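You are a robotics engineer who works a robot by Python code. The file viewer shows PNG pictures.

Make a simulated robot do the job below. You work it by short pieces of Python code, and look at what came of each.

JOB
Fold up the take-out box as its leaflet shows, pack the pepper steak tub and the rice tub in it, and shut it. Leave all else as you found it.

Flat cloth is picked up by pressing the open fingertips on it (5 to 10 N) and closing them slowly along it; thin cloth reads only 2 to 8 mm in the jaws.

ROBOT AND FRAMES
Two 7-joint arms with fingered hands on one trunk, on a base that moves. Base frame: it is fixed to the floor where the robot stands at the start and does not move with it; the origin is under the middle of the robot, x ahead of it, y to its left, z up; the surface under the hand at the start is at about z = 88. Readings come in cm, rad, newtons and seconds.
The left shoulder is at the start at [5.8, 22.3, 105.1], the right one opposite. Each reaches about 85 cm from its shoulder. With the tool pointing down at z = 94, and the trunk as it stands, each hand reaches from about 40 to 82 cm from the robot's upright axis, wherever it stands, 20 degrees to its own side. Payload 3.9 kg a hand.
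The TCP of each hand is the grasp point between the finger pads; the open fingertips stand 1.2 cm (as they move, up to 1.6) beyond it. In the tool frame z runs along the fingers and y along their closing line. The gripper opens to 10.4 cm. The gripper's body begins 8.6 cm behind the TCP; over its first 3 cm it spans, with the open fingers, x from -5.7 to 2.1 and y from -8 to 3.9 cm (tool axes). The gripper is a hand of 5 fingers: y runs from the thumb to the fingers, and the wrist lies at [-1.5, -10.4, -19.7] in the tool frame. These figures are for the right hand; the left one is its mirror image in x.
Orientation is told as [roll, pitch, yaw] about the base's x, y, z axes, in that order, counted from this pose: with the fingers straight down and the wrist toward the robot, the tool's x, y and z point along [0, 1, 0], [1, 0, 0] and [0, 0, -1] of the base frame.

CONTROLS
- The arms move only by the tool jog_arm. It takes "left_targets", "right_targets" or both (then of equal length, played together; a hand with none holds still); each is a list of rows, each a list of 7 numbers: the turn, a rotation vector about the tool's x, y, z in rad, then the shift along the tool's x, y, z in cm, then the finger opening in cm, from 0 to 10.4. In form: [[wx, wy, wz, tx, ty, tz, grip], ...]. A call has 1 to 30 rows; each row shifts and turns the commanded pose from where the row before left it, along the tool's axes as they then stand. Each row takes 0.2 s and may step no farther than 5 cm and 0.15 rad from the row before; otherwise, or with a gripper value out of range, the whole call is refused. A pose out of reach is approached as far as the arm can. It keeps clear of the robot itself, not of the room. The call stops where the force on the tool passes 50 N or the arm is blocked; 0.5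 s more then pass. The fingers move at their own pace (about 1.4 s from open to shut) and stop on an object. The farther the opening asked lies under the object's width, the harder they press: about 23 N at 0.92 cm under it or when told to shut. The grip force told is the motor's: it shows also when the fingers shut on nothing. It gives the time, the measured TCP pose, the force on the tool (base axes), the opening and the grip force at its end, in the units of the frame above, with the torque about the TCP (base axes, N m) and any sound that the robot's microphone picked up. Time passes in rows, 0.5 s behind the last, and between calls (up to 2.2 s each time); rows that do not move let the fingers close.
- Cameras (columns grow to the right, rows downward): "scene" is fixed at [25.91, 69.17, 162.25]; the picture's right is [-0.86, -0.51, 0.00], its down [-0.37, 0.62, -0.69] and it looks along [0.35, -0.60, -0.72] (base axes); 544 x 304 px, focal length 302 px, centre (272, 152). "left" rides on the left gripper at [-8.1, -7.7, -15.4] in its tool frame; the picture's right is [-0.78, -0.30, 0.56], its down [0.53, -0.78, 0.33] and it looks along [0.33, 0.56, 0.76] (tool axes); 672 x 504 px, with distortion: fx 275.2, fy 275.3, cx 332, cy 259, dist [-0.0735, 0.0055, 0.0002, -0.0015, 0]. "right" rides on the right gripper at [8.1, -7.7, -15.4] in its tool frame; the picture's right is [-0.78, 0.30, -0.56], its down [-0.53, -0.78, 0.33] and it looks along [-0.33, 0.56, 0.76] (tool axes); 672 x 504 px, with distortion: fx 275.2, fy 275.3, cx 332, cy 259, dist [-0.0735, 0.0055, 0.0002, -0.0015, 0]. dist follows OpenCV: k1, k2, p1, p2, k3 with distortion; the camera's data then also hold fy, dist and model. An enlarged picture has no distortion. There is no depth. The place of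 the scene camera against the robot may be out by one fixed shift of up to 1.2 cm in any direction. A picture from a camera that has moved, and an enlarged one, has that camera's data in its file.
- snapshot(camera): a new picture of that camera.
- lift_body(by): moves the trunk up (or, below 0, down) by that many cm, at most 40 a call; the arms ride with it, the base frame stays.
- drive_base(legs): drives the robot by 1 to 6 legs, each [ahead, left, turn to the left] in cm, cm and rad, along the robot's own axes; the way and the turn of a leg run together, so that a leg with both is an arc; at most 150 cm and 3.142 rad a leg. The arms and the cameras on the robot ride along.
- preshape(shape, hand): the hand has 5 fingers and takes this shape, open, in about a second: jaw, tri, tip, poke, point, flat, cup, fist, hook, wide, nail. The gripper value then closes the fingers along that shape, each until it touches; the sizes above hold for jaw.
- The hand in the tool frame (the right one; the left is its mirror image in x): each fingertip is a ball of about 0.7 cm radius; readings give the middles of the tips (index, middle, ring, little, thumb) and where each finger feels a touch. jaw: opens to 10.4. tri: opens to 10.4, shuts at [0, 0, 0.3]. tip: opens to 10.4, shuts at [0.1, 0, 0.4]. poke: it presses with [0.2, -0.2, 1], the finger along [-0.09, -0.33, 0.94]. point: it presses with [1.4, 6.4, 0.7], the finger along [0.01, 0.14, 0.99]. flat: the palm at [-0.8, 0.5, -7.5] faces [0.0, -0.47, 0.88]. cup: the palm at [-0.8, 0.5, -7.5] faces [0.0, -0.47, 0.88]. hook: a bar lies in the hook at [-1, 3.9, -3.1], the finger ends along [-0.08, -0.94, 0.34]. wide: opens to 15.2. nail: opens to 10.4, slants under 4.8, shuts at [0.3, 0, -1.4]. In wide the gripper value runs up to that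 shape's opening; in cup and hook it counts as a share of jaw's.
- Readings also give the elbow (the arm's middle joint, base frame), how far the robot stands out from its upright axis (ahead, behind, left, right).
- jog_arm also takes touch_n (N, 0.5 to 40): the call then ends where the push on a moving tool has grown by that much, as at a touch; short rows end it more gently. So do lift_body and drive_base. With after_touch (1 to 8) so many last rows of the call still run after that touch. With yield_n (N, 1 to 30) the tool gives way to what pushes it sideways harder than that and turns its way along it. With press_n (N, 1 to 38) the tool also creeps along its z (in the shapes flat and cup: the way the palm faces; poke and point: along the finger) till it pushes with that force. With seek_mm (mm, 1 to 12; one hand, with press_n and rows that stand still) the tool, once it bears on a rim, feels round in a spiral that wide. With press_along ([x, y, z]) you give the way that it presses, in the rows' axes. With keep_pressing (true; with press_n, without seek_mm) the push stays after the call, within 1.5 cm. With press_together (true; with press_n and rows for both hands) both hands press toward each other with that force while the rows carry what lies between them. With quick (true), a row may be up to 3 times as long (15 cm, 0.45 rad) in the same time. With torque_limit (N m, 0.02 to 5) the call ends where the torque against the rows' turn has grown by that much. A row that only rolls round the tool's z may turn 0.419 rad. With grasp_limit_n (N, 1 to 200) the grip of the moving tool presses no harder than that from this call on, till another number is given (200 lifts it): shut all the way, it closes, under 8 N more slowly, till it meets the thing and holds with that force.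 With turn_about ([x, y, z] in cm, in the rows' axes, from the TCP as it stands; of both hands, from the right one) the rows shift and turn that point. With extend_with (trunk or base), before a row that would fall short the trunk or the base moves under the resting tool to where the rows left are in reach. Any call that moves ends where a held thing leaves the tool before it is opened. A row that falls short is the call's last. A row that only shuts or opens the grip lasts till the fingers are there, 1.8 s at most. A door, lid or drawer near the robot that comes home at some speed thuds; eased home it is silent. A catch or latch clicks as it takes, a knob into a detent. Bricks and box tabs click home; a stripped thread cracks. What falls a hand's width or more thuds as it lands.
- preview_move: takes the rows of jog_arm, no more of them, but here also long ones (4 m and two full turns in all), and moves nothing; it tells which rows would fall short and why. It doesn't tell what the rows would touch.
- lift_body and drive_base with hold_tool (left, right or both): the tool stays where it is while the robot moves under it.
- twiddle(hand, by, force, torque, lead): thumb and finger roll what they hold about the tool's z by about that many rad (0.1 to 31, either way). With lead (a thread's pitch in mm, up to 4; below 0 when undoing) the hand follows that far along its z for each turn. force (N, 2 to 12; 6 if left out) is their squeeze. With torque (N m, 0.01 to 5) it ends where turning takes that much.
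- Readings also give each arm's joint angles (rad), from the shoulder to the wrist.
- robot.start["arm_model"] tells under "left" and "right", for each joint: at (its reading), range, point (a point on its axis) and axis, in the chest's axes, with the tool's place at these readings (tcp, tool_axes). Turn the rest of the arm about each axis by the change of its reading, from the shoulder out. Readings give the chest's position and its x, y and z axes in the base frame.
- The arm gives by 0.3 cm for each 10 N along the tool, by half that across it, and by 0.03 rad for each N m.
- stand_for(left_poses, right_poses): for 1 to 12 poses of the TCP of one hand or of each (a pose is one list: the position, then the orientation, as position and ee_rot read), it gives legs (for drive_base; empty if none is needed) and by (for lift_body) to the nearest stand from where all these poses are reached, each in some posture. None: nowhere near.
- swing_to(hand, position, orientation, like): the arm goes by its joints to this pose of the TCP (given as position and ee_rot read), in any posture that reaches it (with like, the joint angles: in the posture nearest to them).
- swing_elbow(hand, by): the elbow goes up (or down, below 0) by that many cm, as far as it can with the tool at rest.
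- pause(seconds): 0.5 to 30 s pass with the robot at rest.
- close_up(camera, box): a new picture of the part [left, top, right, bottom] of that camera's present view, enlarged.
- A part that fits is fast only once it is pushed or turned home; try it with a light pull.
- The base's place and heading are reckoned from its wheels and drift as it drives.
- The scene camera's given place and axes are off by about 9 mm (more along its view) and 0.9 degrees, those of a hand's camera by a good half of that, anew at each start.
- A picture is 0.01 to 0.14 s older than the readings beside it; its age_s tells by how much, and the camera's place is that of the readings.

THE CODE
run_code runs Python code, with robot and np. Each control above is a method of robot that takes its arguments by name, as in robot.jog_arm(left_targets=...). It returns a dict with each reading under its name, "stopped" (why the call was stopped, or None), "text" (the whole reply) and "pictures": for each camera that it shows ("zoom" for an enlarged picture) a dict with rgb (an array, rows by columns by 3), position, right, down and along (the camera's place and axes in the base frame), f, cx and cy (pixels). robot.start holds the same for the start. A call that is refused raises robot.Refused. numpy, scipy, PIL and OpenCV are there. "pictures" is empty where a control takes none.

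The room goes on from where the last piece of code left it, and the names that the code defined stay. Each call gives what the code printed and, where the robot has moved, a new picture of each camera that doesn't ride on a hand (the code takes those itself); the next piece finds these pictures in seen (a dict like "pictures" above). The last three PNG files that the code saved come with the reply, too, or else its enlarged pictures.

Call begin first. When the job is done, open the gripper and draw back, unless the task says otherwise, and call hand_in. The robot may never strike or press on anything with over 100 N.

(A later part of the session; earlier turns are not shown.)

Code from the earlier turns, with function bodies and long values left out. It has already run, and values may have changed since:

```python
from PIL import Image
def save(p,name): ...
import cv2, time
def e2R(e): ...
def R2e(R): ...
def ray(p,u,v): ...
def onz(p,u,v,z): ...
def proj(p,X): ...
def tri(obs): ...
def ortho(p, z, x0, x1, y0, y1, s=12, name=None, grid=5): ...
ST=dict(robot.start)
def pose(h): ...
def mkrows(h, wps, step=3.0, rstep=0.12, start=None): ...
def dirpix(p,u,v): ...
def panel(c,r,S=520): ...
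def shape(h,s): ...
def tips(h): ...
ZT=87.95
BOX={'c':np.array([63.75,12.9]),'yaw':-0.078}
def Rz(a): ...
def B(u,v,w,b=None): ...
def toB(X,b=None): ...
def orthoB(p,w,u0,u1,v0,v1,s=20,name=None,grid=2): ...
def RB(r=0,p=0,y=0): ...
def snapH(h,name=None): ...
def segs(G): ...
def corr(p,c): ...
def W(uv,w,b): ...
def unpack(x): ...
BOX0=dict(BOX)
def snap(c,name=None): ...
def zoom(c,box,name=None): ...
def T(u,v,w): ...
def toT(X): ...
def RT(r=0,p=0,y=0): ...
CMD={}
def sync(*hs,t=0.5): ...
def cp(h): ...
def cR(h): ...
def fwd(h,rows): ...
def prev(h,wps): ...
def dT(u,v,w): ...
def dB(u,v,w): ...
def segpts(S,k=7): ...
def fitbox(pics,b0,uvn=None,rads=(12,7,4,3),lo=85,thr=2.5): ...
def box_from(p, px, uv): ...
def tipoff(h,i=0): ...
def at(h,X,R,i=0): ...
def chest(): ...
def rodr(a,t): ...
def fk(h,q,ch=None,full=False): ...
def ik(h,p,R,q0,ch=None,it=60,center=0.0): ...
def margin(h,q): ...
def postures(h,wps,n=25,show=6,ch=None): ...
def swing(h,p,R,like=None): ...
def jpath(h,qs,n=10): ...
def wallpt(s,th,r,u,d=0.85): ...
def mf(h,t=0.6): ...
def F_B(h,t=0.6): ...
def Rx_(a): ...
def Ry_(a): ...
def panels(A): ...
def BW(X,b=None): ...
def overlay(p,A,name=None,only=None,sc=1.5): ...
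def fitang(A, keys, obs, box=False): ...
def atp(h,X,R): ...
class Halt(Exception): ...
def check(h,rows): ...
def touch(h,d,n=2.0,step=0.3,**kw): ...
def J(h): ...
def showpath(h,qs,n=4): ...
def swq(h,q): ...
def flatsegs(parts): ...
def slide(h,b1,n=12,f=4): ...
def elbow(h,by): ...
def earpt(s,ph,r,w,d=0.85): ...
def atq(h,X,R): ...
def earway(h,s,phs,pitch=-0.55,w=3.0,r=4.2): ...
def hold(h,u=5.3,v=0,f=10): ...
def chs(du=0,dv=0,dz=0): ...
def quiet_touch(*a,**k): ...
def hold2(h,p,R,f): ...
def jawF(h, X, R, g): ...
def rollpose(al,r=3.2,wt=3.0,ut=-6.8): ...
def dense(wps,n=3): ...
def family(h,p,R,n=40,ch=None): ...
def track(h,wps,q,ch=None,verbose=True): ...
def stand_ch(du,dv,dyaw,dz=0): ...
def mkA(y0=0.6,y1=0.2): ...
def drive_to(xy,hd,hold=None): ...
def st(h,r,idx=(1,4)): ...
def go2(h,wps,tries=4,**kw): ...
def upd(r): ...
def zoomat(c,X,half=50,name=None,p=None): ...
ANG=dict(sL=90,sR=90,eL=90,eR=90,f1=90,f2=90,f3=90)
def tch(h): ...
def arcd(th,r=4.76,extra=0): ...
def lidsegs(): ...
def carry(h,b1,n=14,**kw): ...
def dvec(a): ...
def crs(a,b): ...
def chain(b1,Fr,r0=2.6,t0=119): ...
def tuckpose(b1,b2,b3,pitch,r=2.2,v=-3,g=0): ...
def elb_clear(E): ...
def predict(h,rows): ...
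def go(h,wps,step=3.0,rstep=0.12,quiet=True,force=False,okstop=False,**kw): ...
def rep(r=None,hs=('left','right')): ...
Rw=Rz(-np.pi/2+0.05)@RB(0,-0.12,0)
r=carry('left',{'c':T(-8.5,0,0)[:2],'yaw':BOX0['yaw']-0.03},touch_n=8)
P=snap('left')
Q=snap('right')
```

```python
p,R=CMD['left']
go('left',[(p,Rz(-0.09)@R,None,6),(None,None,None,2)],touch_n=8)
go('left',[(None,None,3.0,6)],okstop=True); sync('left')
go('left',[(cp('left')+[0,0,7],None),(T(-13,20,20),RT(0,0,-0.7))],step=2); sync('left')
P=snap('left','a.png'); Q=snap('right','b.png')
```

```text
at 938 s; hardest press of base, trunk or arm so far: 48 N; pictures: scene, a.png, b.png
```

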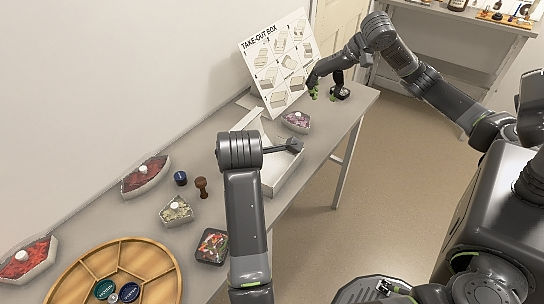

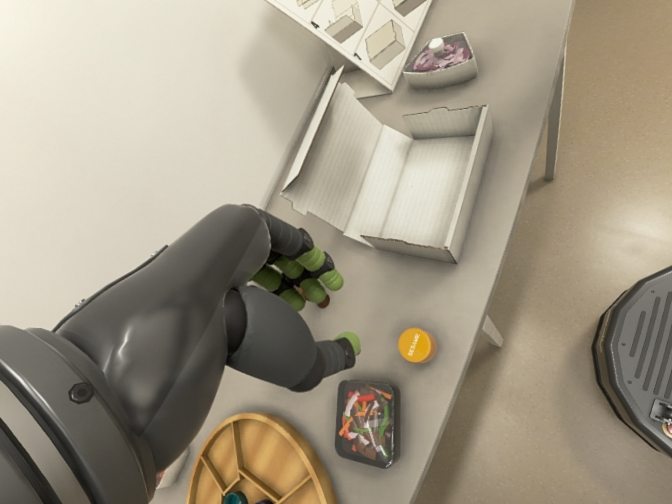

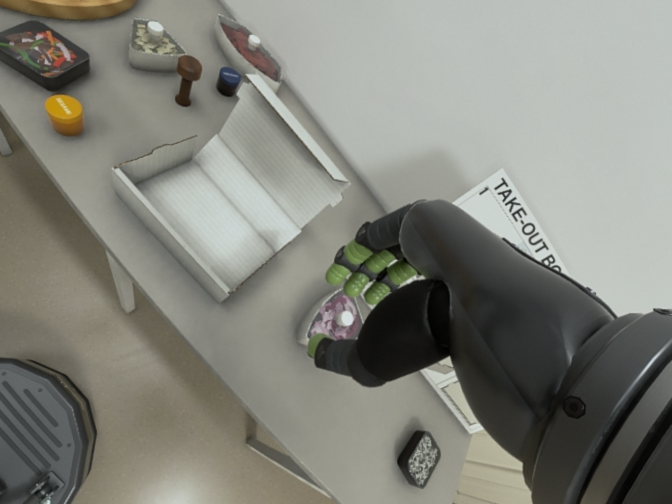

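```python
fitang(ANG,['b1','b2','b3'],[(P,'f1',0,457,264),(P,'f1',2,488,105),(P,'b1',2,383,125),(P,'b1',1,343,234),(P,'b3',2,343,66),(P,'b3',1,297,175),(P,'b2',5,281,193),(Q,'f1',1,112,168),(Q,'f1',2,227,294),(Q,'b3',1,247,74),(Q,'b3',2,337,181),(Q,'b1',1,217,134),(Q,'b1',2,301,232)],box=True)
def Tz(c,X,half): return zoomat(c,X,half)
V1=zoomat('left',T(-10,32,1.5),60); V0=zoomat('right',T(-10,32,1.5),55)
go('left',[(T(-12,36,15),RT(0,0,0.2))],step=2); sync('left'); V2=zoomat('left',T(-10,32,1.5),80)
def orthoT(p,w,u0,u1,v0,v1,s=20,grid=2):
    sv=dict(BOX); BOX.update(BOX0); im=orthoB(p,w,u0,u1,v0,v1,s,None,grid); BOX.update(sv); return im
Image.fromarray(np.hstack([orthoT(v,3.0,-17,-3,25,40,s=36,grid=1) for v in (V0,V1,V2)])).save('a.png'); snap('left','b.png');
```

```text
{'b1': 45.7, 'b2': 29.7, 'b3': 78.3} res [-0. -1. -0. -1. -0. -1. -1. -0. -0. -1. -1. -2. -2.  2. -1. -0. -0.  1. -0.  2. -3. -2.  0.  1.  1.  0.] (array([-7.63,  0.61]), np.float64(0.053))
at 941 s; hardest press of base, trunk or arm so far: 48 N; pictures: scene, a.png, b.png
```

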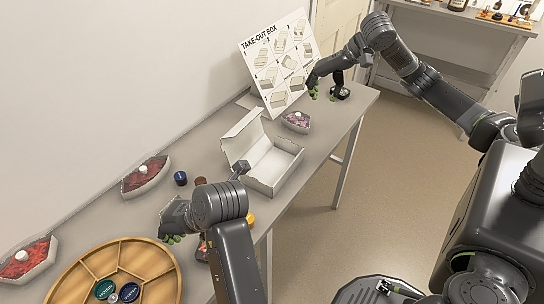

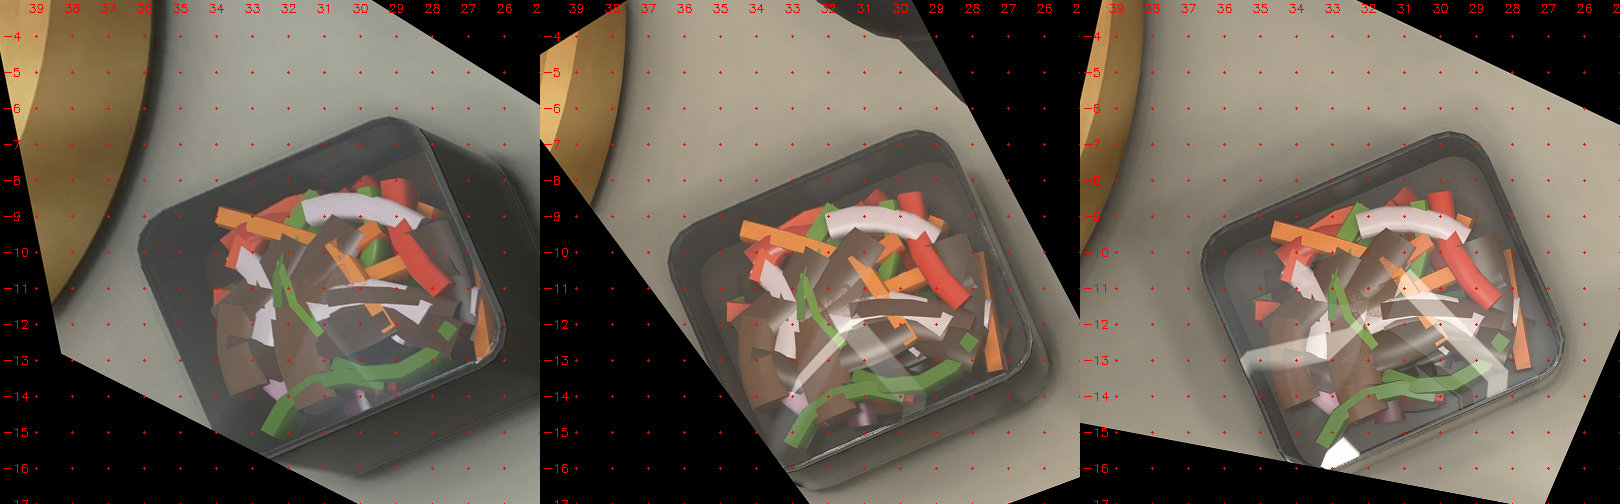

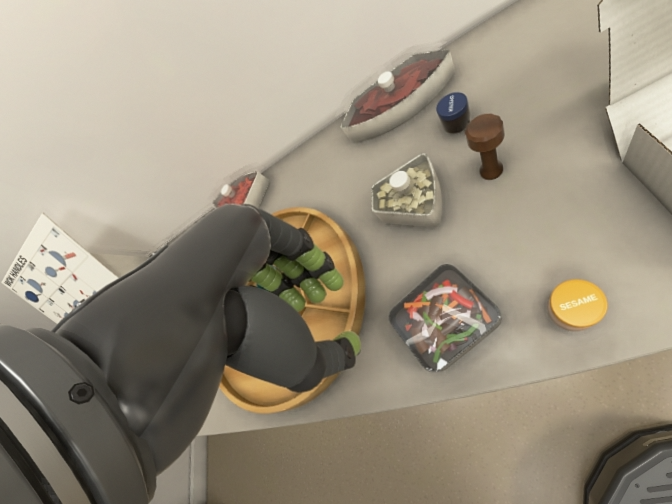

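```python
Rs_=RT(0,0,0.385); cs=T(-11.25,31.7,0)
gs=cs+Rs_[:,0]*(-0.5)
go('left',[(gs+[0,0,9],Rs_,10)],step=2); sync('left'); rep(ST,('left',)); print(J('left'))
go('left',[(gs+[0,0,4.8],Rs_,10)],step=1); sync('left')
P=snap('left','a.png')
go('left',[(gs+[0,0,2.0],Rs_,10)],step=.6,touch_n=4); sync('left'); rep(ST,('left',))
P=snap('left','b.png')
```

```text
t=942.6
  left T=[-10.91  31.29   8.76] e=[0.001, -0.008, 0.292] F=[-0.2 -0.5  0.6] w=9.53 g=0.0 elbT=[-43.  47.  18.]
[ 1.31  0.95 -0.94  1.83  0.85 -1.64  1.04]
t=946.6
  left T=[-10.98  31.34   1.92] e=[-0.002, 0.002, 0.298] F=[ 0.3 -0.1  1.3] w=9.53 g=0.1 elbT=[-44.  48.  15.]
at 947 s; hardest press of base, trunk or arm so far: 48 N; pictures: scene, a.png, b.png
```

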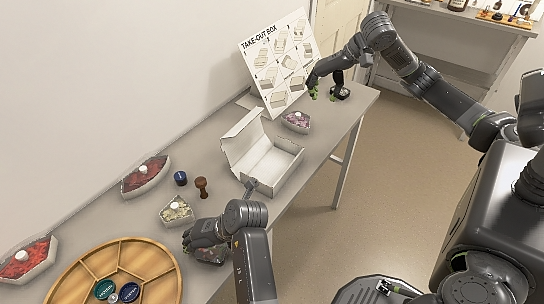

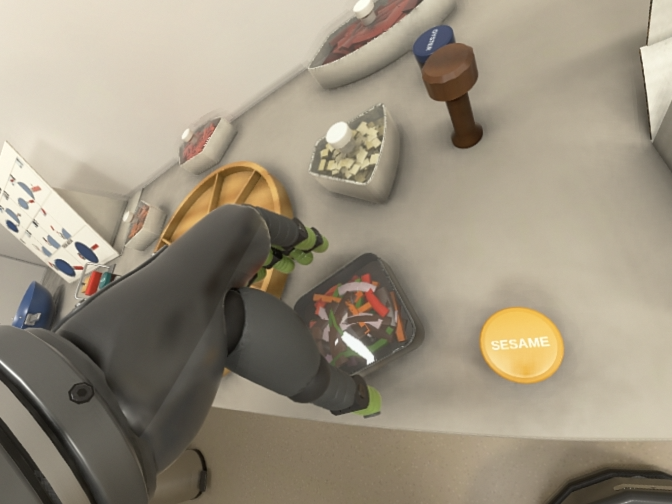

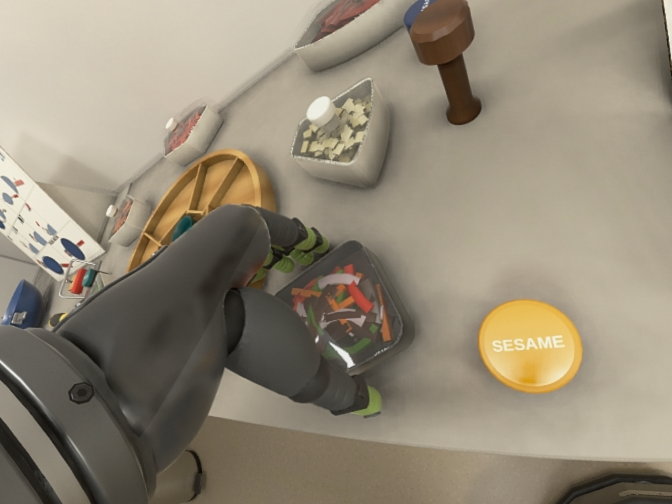

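```python
r=go('left',[(None,None,6.3,8)],grasp_limit_n=12,okstop=True); rep(r,('left',)); sync('left')
go('left',[(cp('left')+[0,0,1],None)],step=.3); print(mf('left',1))
go('left',[(cp('left')+[0,0,7],None)],step=1); sync('left'); rep(ST,('left',)); print(ST['left_mean force'],ST['left_fingertips'])
def orthoH(h,pic,zt,s=36,half=7):
    p,R=pose(h); n=int(2*half*s); g=np.linspace(half,-half,n); YY,XX=np.meshgrid(g,g,indexing='ij')
    X=p+np.stack([XX.ravel(),YY.ravel(),np.full(XX.size,zt)],1)@R.T
    uv=proj(pic,X).reshape(n,n,2).astype(np.float32); im=cv2.remap(np.ascontiguousarray(pic['rgb']),uv[...,0],uv[...,1],cv2.INTER_CUBIC)
    for a in range(-half+1,half):
        cv2.putText(im,str(a),(int((half-a)*s)-6,12),0,.4,(255,0,0),1); cv2.putText(im,str(a),(2,int((half-a)*s)+4),0,.4,(255,0,0),1)
        for b in range(-half+1,half): cv2.circle(im,(int((half-a)*s),int((half-b)*s)),1,(255,0,0),-1)
    return im
Z=zoomat('left',pose('left')[0],130); Image.fromarray(orthoH('left',Z,-0.95,s=50)).save('a.png')
```

```text
t=949.0
  left T=[-10.98  31.33   1.9 ] e=[-0.002, 0.004, 0.298] F=[0.6 0.2 0.5] w=7.07 g=11.6 elbT=[-44.  48.  15.]
  | left_touch: [[-0.56, 3.96, 0.39], [1.03, 3.89, 0.41], [2.67, 3.8, 0.03], -, [0.05, -3.75, 0.31]]
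[-0.04  0.09 -1.63]
t=954.0
  left T=[-11.03  31.55   9.98] e=[-0.004, 0.002, 0.298] F=[-0.4 -0.1 -0.8] w=7.19 g=12.2 elbT=[-42.  47.  18.]
  | left_touch: [[-0.62, 3.98, 0.37], [1.07, 3.84, 0.42], [2.7, 3.79, -0.04], [4.16, 3.72, -0.89], [0.04, -3.78, 0.34]]
[-0.06, -0.28, -1.52] [[-0.6, 4.42, 0.37], [1.01, 4.45, 0.37], [2.71, 4.38, -0.03], [4.18, 4.22, -1.24], [0.01, -4.15, 0.26]]
at 954 s; hardest press of base, trunk or arm so far: 48 N; pictures: scene, a.png
```

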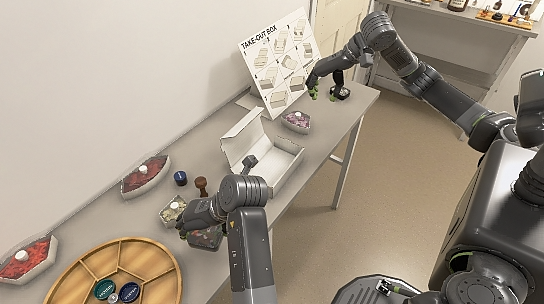

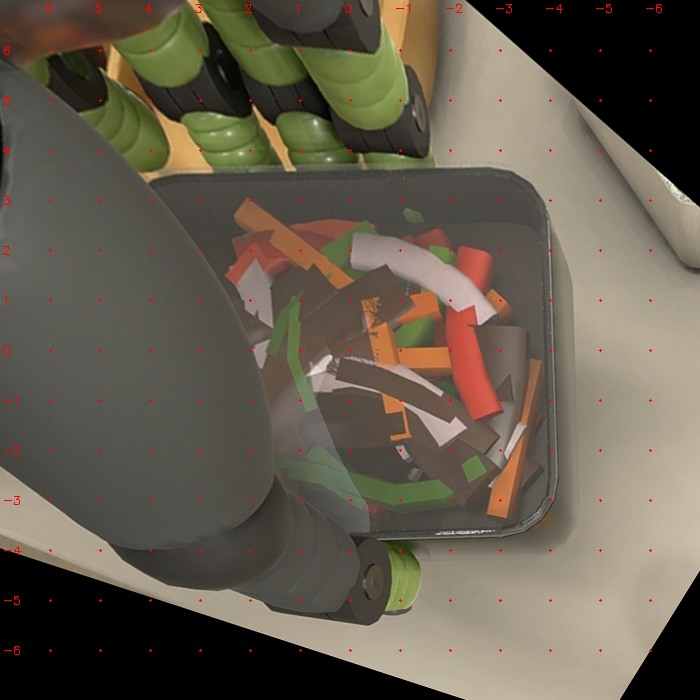

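```python
go('left',[(T(-11,20,10.3),RT(0,0,0.2)),(B(0.2,3.9,9.5),RB())],step=1.5); sync('left'); rep(ST,('left',))
P=snap('left'); Q=snap('right'); overlay(P,ANG,'a.png'); overlay(Q,ANG,'b.png');
```

```text
t=959.5
  left T=[-7.85  4.4   9.11] e=[0.0, 0.002, -0.038] F=[0.1 0.5 0. ] w=7.13 g=11.9 elbT=[-31.  30.  18.]
  | left_touch: [[-0.63, 3.93, 0.41], [1.11, 3.93, 0.34], [2.72, 3.75, 0.07], -, [0.01, -3.66, 0.3]]
at 960 s; hardest press of base, trunk or arm so far: 48 N; pictures: scene, a.png, b.png
```

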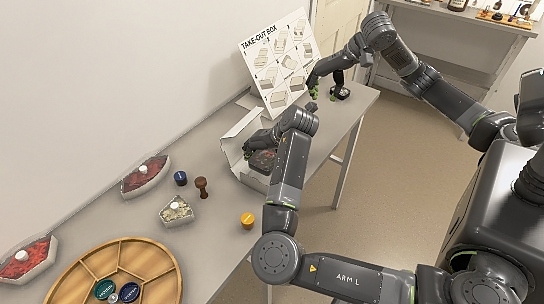

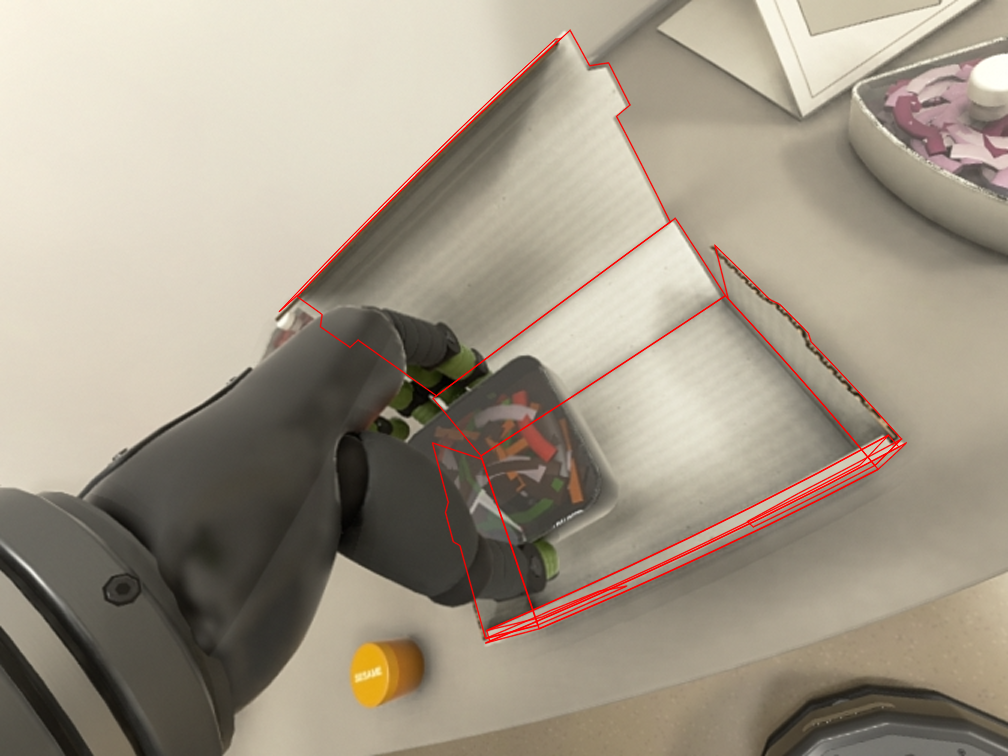

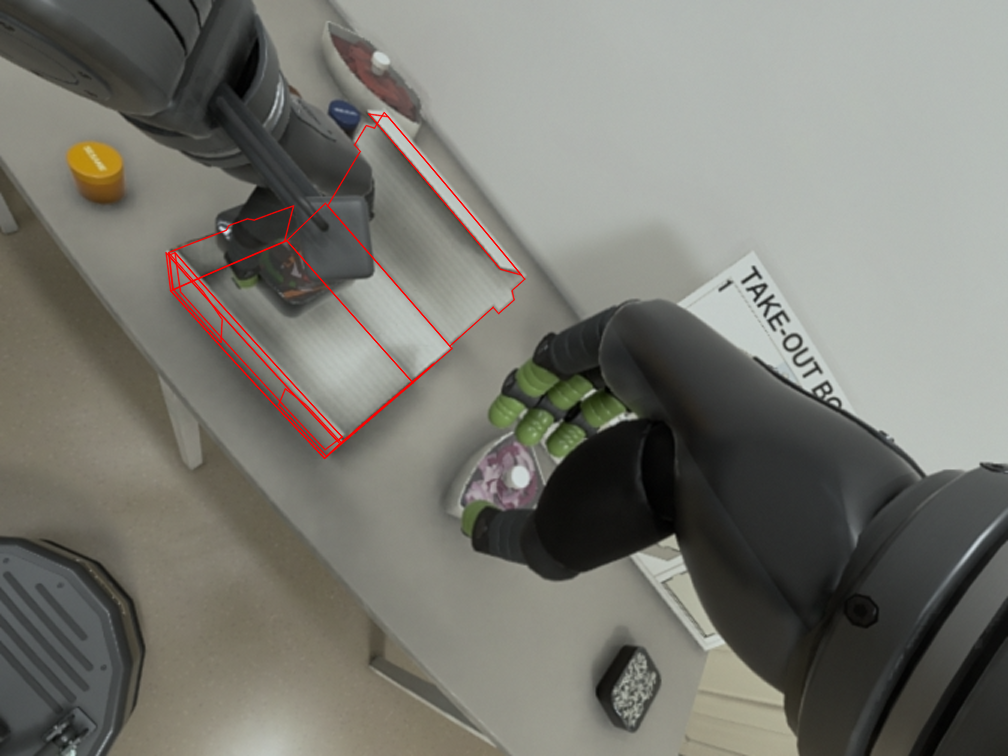

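```python
go('left',[(B(1.4,3.9,7),RB()),(B(1.45,3.9,2.7),RB())],step=.6,touch_n=3); sync('left')
r=touch('left',[0,0,-1.2],n=2.5,step=0.12); print(toB(pose('left')[0]),mf('left'))
go('left',[(None,None,8.3,5)],okstop=True); sync('left'); rep(ST,('left',))
go('left',[(cp('left')+dB(-0.1,0,3),None),(cp('left')+dB(-0.6,0,7),None)],step=.6,touch_n=4)
go('left',[(B(-3,10,15),RB(0,0,-0.2))],step=1.5); sync('left')
P=snap('left'); overlay(P,ANG,'a.png'); Image.fromarray(orthoB(P,3.05,-9,12,-13,13,s=32,grid=1)).save('b.png')
```

```text
t=965.7 STOP:stopped in row 10 (left hand): the force on the tool changed by as much as was asked; the commanded pose now lies on the row's line, as far along as the tool got
  left T=[-6.22  4.66  2.05] e=[0.001, 0.002, -0.04] F=[ 0.1 -0.2  0.1] w=6.84 g=11.3 elbT=[-32.  31.  15.]
  | left_touch: [[-0.63, 3.87, 0.43], [1.03, 3.88, 0.38], [2.72, 3.75, -0.05], -, [-0.01, -3.65, 0.35]]
[1.63 3.96 2.05] [-0.09  0.47 -0.88]
t=969.2
  left T=[-6.24  4.65  2.02] e=[0.0, 0.002, -0.038] F=[-1.   0.2 -0.8] w=8.23 g=0.0 elbT=[-32.  31.  15.]
at 976 s; hardest press of base, trunk or arm so far: 48 N; pictures: scene, a.png, b.png
```

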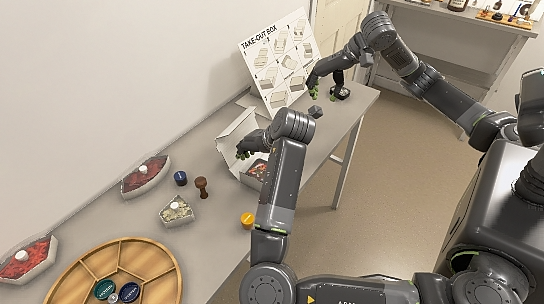

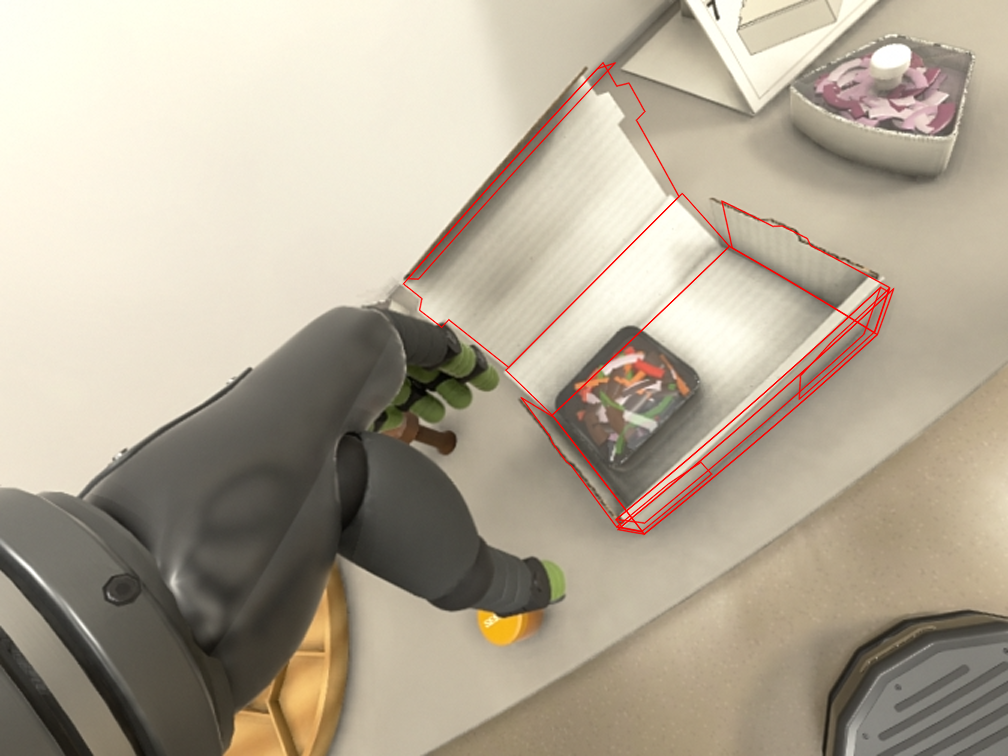

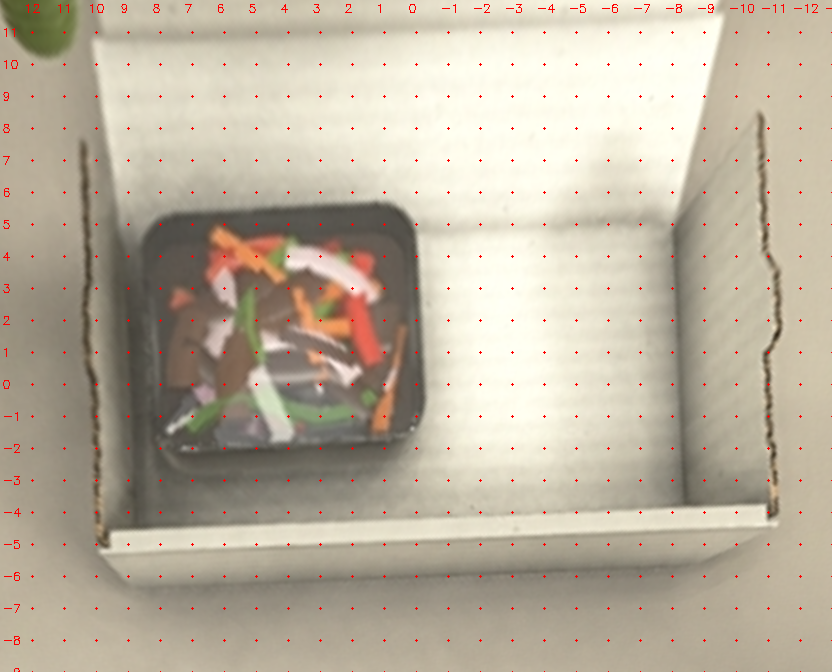

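```python
go('left',[(T(-14,24,21),RT(0,0,-0.7))],step=2)
U0=zoomat('right',T(-4.5,-50,1.5),60)
go('right',[(T(-12,-38,20),RT(0,0,0.1))],step=2.5); sync('right'); U1=zoomat('right',T(-4.5,-50,1.5),70)
go('right',[(T(-6,-55,15),RT(0,0,-0.1))],step=2.5); sync('right'); U2=zoomat('right',T(-4.5,-50,1.5),90); rep(); print(J('right'))
Image.fromarray(np.hstack([orthoT(v,2.9,-12,2,-57,-43,s=36,grid=1) for v in (U0,U1,U2)])).save('a.png'); snap('right','b.png');
```

```text
t=984.1
  left T=[-13.82  23.83  21.03] e=[0.001, -0.002, -0.797] F=[ 0.5  0.1 -0.6] w=8.22 g=0.0 elbT=[-40.  45.  21.]
  right T=[ -6.09 -54.83  14.99] e=[-0.001, 0.0, -0.197] F=[0.3 0.1 1.2] w=3.41 g=0.1 elbT=[-43. -50.  21.]
[ 1.43  0.99 -0.69  1.05  1.08 -1.43 -0.02]
at 984 s; hardest press of base, trunk or arm so far: 48 N; pictures: scene, a.png, b.png
```

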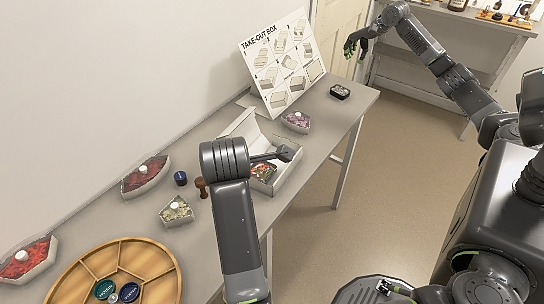

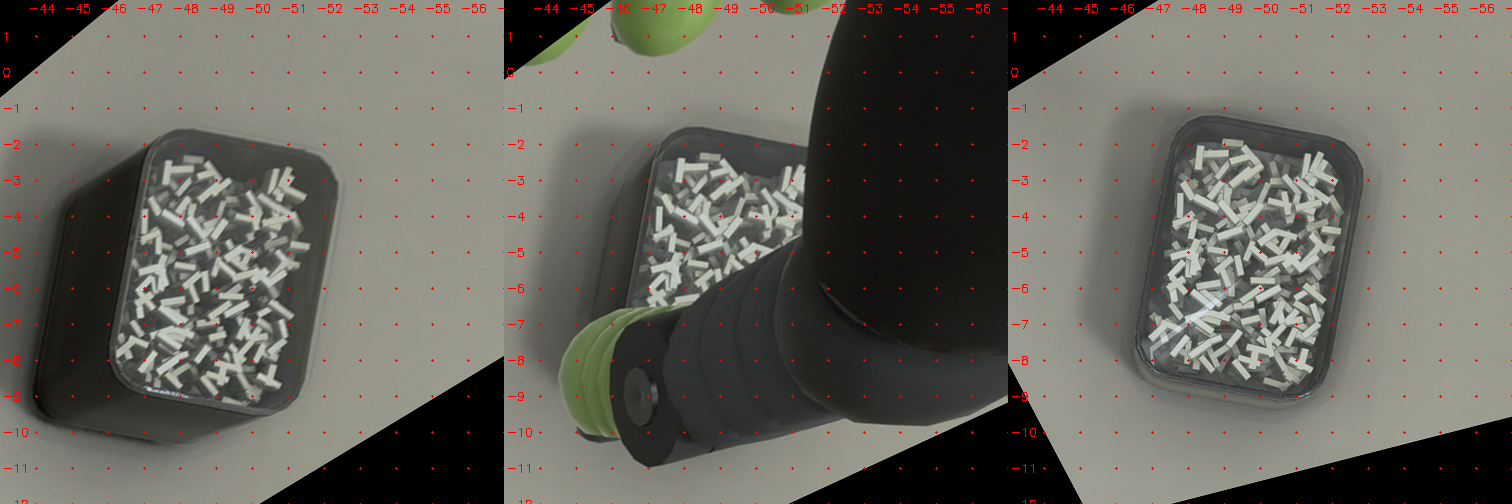

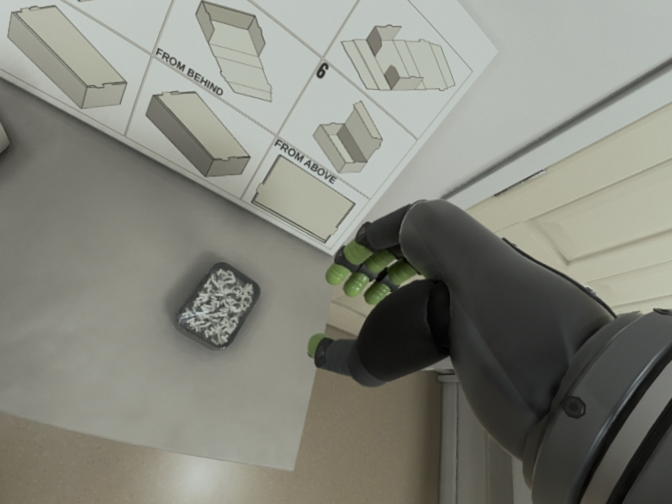

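```python
shape('right','tri'); sync('right'); print(ST['right_fingertips'],ST['right_width'])
Rr_=RT(0,0,-0.177); gr=T(-5.05,-49.72,0)
go('right',[(gr+[0,0,8],Rr_,10.4)],step=2); sync('right')
go('right',[(gr+[0,0,4.5],Rr_,10.4)],step=1); sync('right')
Z=zoomat('right',gr+[0,0,2.5],130); Image.fromarray(orthoH('right',Z,pose('right')[0][2]-ZT-2.55,s=45)).save('a.png')
go('right',[(gr+[0,0,1.85],Rr_,10.4)],step=.6,touch_n=4); sync('right')
r=go('right',[(None,None,6.2,8)],grasp_limit_n=10,okstop=True); rep(r,('right',)); sync('right')
go('right',[(cp('right')+[0,0,1],None)],step=.3); print(mf('right',1))
go('right',[(cp('right')+[0,0,10],None)],step=1); sync('right'); rep(ST,('right',)); print(ST['right_mean force'],ST['right_fingertips'])
Z=zoomat('right',pose('right')[0],130); Image.fromarray(orthoH('right',Z,-0.7,s=45)).save('b.png')
```

```text
[[0.8, 5.83, 0.3], [-0.92, 5.88, 0.39], [-2.44, -0.68, -5.51], [-3.57, -0.85, -6.19], [-0.05, -6.02, 0.17]] 10.32
t=994.7
  right T=[ -4.96 -49.61   1.9 ] e=[0.002, 0.001, -0.264] F=[-0.4  0.8 -0.5] w=7.24 g=10.2 elbT=[-46. -50.  15.]
  | right_touch: [[0.89, 3.82, 0.35], [-0.85, 3.8, 0.48], -, -, [0.03, -3.8, 0.24]]
[ 0.25 -0.06 -0.93]
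t=1000.3
  right T=[ -4.97 -49.65  13.02] e=[0.001, 0.001, -0.265] F=[-0.3 -0.2 -0.8] w=7.24 g=10.2 elbT=[-43. -49.  19.]
  | right_touch: [[0.94, 3.83, 0.43], [-0.9, 3.78, 0.4], -, -, [0.04, -3.84, 0.29]]
[0.12, 0.2, -0.9] [[0.93, 4.19, 0.41], [-0.82, 4.39, 0.46], [-2.47, -0.39, -6.58], [-3.69, -0.58, -6.98], [0.04, -4.41, 0.32]]
at 1000 s; hardest press of base, trunk or arm so far: 48 N; pictures: scene, a.png, b.png
```

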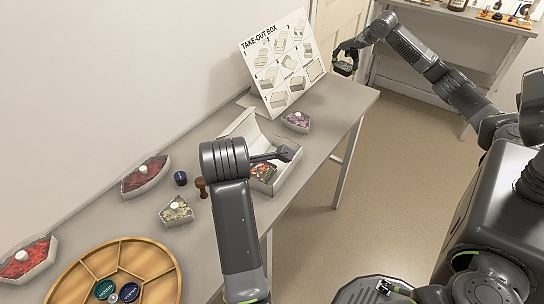

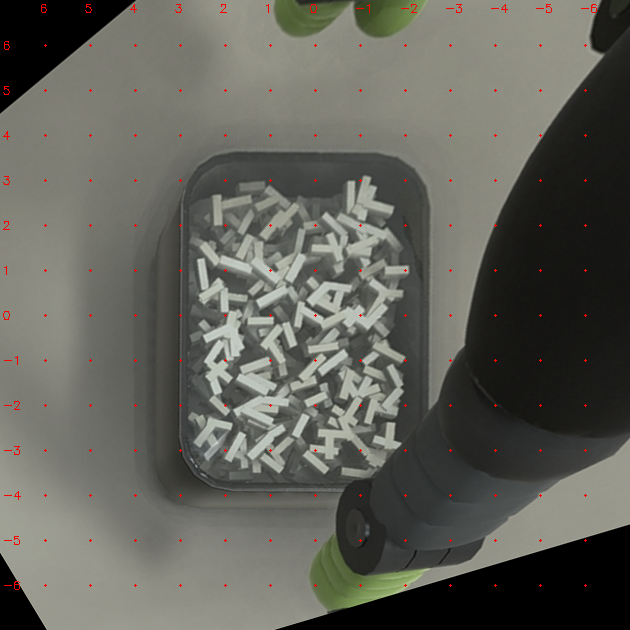

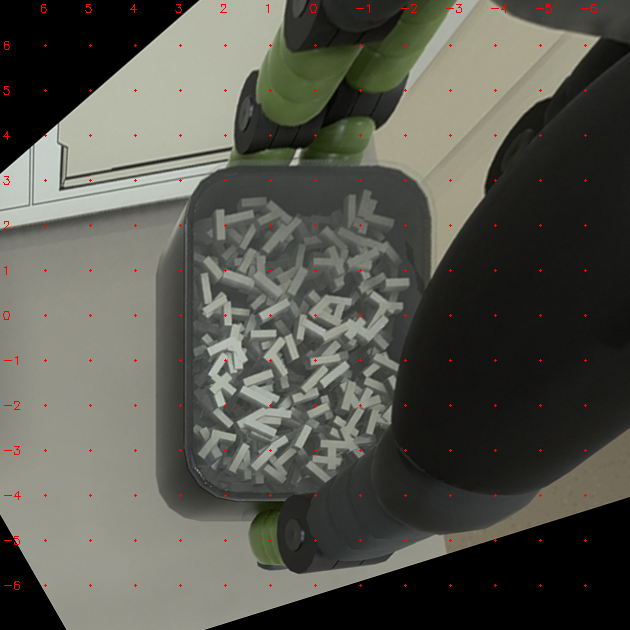

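```python
go('right',[(T(-10,-35,13),RT(0,0,-0.05)),(T(-10,-14,12.5),RT(0,0,0.08))],step=2); sync('right')
P=snap('left','a.png'); Q=snap('right','b.png'); rep()
```

```text
t=1005.7
  left T=[-13.87  23.88  21.01] e=[-0.001, -0.004, -0.797] F=[ 0.1 -0.4  0.5] w=8.22 g=0.0 elbT=[-40.  45.  21.]
  right T=[ -9.9  -13.92  11.93] e=[-0.005, 0.002, -0.01] F=[-0.8 -0.5 -1.2] w=6.89 g=10.1 elbT=[-34. -39.  17.]
  | right_touch: [[0.91, 3.74, 0.44], [-0.89, 3.69, 0.44], -, -, [0.05, -3.92, 0.34]]
at 1006 s; hardest press of base, trunk or arm so far: 48 N; pictures: scene, a.png, b.png
```

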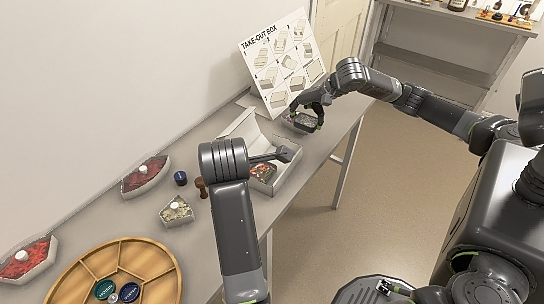

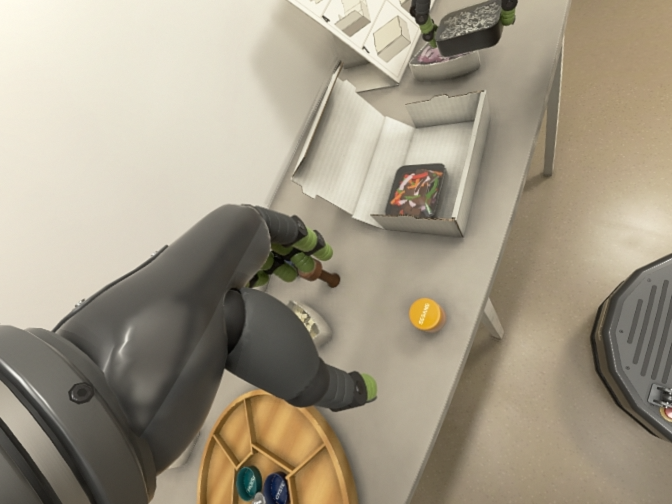

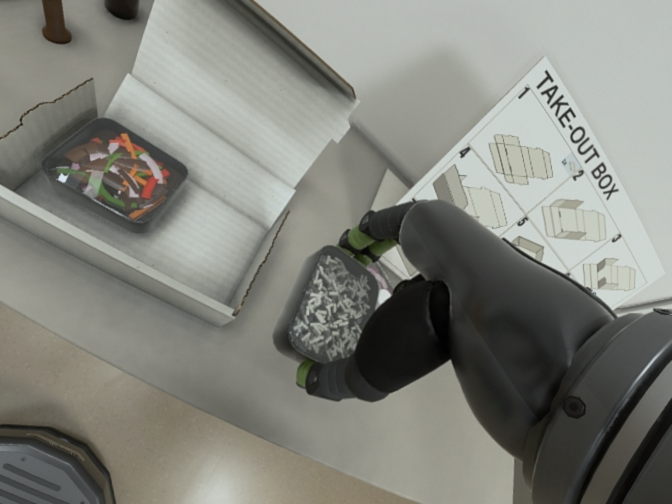

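```python
fitang(ANG,['b1','b2','b3'],[(P,'f1',0,463,238),(P,'f1',2,486,91),(P,'b1',2,385,116),(P,'b1',1,353,217),(P,'b3',2,339,61),(P,'b2',5,291,179),(Q,'f1',2,235,317),(Q,'b1',1,128,73),(Q,'b1',2,295,191),(Q,'sL',2,93,79),(Q,'sR',2,289,212),(Q,'b2',6,359,101)],box=True)
go('right',[(B(0.2,-4.5,9.5),RB())],step=1.5); sync('right'); print(toB(pose('right')[0]))
Q=snap('right'); overlay(Q,ANG,'a.png',sc=1.2)
go('right',[(B(1.5,-4.5,7),RB()),(B(1.6,-4.5,2.7),RB())],step=.6,touch_n=3); sync('right'); print(toB(pose('right')[0]))
r=touch('right',[0,0,-1.2],n=2.5,step=0.12); print(toB(pose('right')[0]),mf('right'))
Q=snap('right'); overlay(Q,ANG,'b.png',sc=1.2);
```

```text
{'b1': 42.9, 'b2': 25.6, 'b3': 76.1} res [-0. -1. -2. -1. -0.  0. -2.  0.  0. -0. -1.  1. -1.  1. -0. -0.  1. -0. -1.  0. -0. -1.  1.  1.] (array([-7.09,  0.42]), np.float64(0.096))
[ 0.05 -4.4   9.73]
[ 1.62 -4.71  2.73]
t=1014.6 STOP:stopped in row 9 (right hand): the force on the tool changed by as much as was asked; the commanded pose now lies on the row's line, as far along as the tool got
  right T=[-4.95 -4.01  2.08] e=[-0.002, -0.002, 0.007] F=[0.4 0.7 0.4] w=6.88 g=9.9 elbT=[-32. -31.  13.]
  | right_touch: [[0.84, 3.66, 0.37], [-0.93, 3.66, 0.41], -, -, [-0.01, -3.89, 0.25]]
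[ 1.7  -4.62  2.08] [0.62 0.03 0.65]
at 1015 s; hardest press of base, trunk or arm so far: 48 N; pictures: scene, a.png, b.png
```

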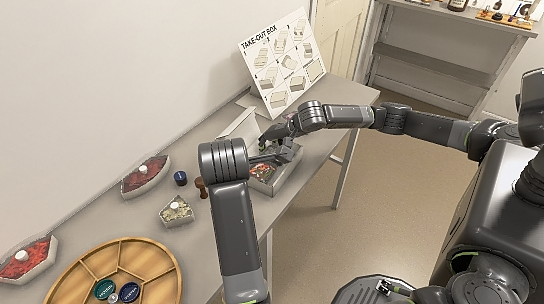

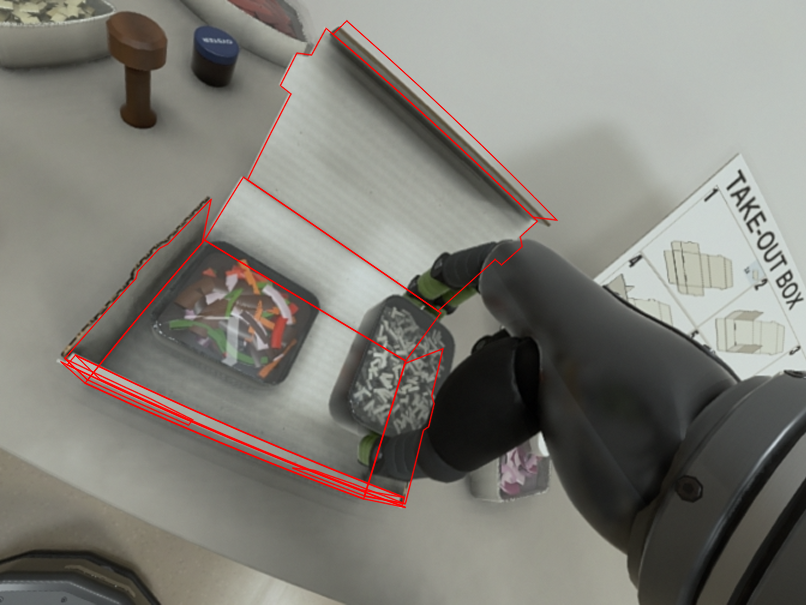

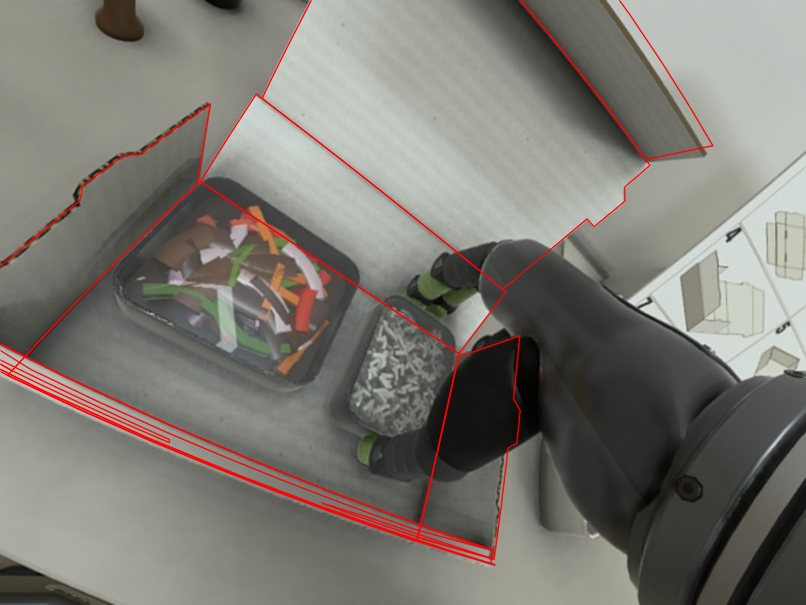

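```python
go('right',[(None,None,8.1,5)],okstop=True); sync('right')
go('right',[(cp('right')+dB(-0.1,0,3),None),(cp('right')+dB(-0.6,0,7),None)],step=.6,touch_n=4)
go('right',[(B(-3,-10,16),RB(0,0,0.15))],step=1.5); sync('right')
P=snap('left'); Q=snap('right'); overlay(Q,ANG,'a.png'); Image.fromarray(orthoB(Q,2.9,-9,12,-13,13,s=32,grid=1)).save('b.png')
```

```text
at 1023 s; hardest press of base, trunk or arm so far: 48 N; pictures: scene, a.png, b.png
```

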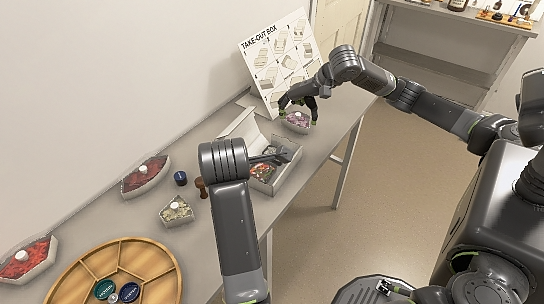

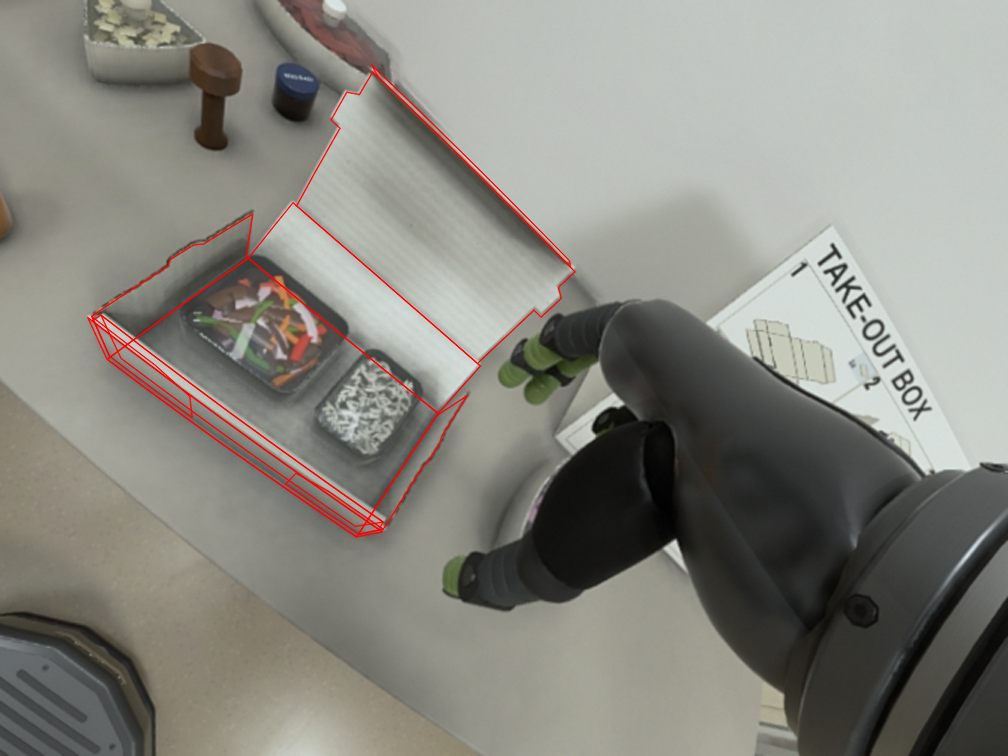

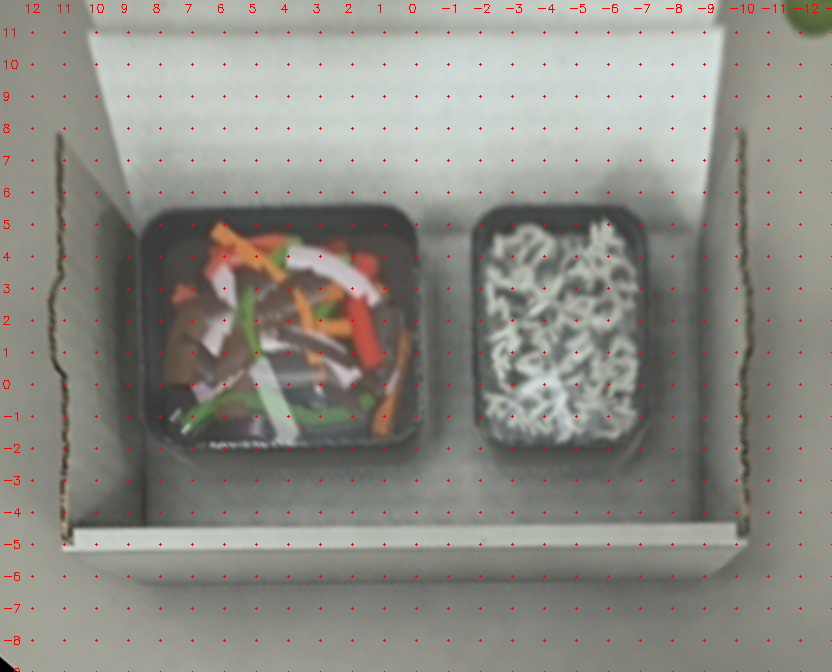

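```python
ANG['b3']=78
go('right',[(B(-3,-12,21),RB(0,0,0.1))],step=2); shape('right','jaw'); sync('right')
Rb=RB(0,-0.75,-0.12)
go('left',[(T(-22,18,14),RT(0,-0.4,-0.4),0),(B(-12,3,6),Rb,0)],step=2); sync('left'); rep(ST,('left',)); print(J('left'))
go('left',[(B(-8.8,0.5,2.8),Rb,0)],step=.8,touch_n=3); sync('left')
print(toB(tips('left')),ST['left_grip_force'])
P=snap('left'); overlay(P,ANG,'a.png',sc=1.2)
Rc=RB(0,0,0.05); VC=-2.2
pre=[jawF('right',B(10,VC-3,22),Rc,10.4),jawF('right',B(16.3,VC,21),Rc,10.4),jawF('right',B(16.3,VC,12.2),Rc,10.4)]
wC=[jawF('right',B(14.6,VC,12.2),Rc,10.4),jawF('right',B(12,VC,13.2),Rc,10.4),jawF('right',B(9.0,VC,13.7),Rc,10.4),jawF('right',B(6.3,VC,13.5),RB(0,-.05,.05),10.4),jawF('right',B(3.8,VC,12.6),RB(0,-.1,.05),10),jawF('right',B(2.0,VC,10.6),RB(0,-.2,.05),9)]
rows=mkrows('right',pre+wC,start=CMD['right']); print(check('right',rows),predict('right',rows))
```

```text
t=1030.0
  left T=[-19.3    2.09   6.19] e=[-0.001, -0.75, -0.122] F=[0.  0.5 0.9] w=0.01 g=11.1 elbT=[-41.  32.   1.]
[ 0.82  0.38 -1.2   2.29 -0.48 -1.66  1.12]
[[-8.39 -0.13  2.72]
 [-8.36  1.58  2.65]
 [-8.19  3.16  2.93]
 [-8.79  4.85  3.92]
 [-8.98  0.52  2.28]] 12.1
(True, 'every row is in reach\nright fingertips at the last pose, as now bent (base frame): [[58.8, 13.1, 98.4], [59.4, 11.4, 98.5], [59.4, 9.7, 98.9], [59.0, 8.0, 100.7], [47.6, 11.8, 96.4]]') 20.374789447583787
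at 1033 s; hardest press of base, trunk or arm so far: 48 N; pictures: scene, a.png
```

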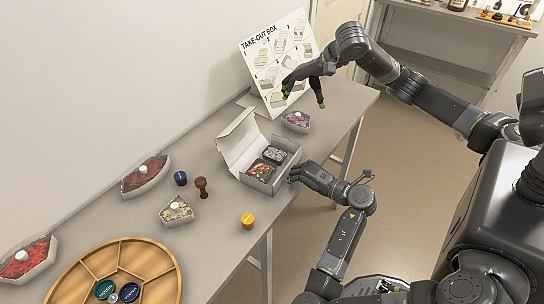

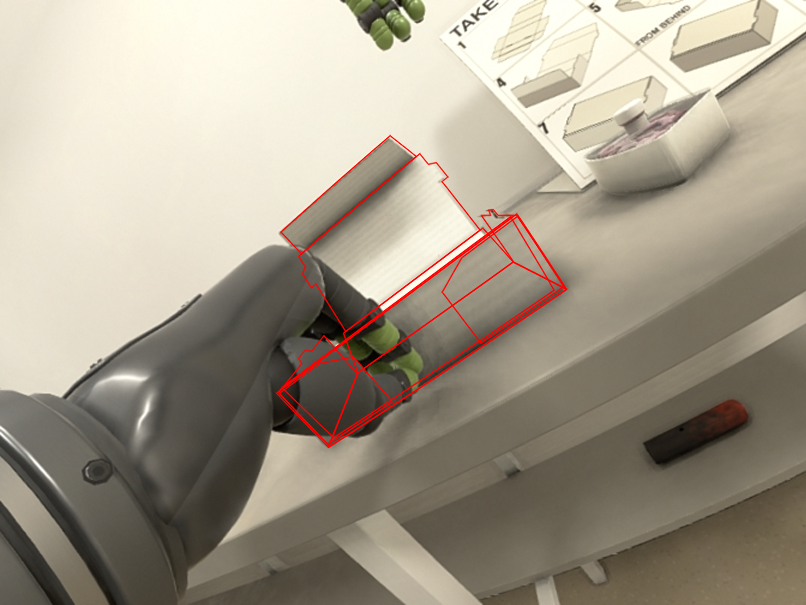

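```python
go('left',[(cp('left')+dB(1.25,0,0),Rz(0.06)@cR('left'))],step=.25); sync('left'); print(toB(tips('left'))[:3],tch('left'))
go('right',pre[:2],step=2); sync('right'); go('right',pre[2:],step=.8,touch_n=3); sync('right')
for i,w in enumerate(wC):
    r=go('right',[w],step=.5,okstop=True); print(F_B('right'),toB(tips('right')[1]),tch('right'),tch('left'))
    if i==2: snap('left','c.png')
P=snap('left','a.png'); Q=snap('right','b.png')
```

```text
[[-6.92 -0.15  2.71]
 [-6.99  1.56  2.65]
 [-6.91  3.15  2.93]] []
[-0.39 -0.01 -0.22] [14.71 -2.22 12.22] [] []
[0.09 0.04 0.3 ] [12.1  -2.3  13.35] [] []
[ 0.38  0.03 -0.46] [ 9.29 -2.26 13.77] [] []
[0.29 0.36 0.  ] [ 6.46 -2.12 13.61] [(0, array([ 4.56, -0.29, 15.96]))] []
[ 0.3 -0.1  0.7] [ 4.   -2.15 12.66] [] []
[0.15 0.26 0.29] [ 2.25 -2.27 10.62] [(0, array([ 1.61, -0.52, 10.21])), (1, array([ 1.67, -2.24, 10.21]))] []
at 1056 s; hardest press of base, trunk or arm so far: 48 N; pictures: scene, c.png, a.png, b.png
```

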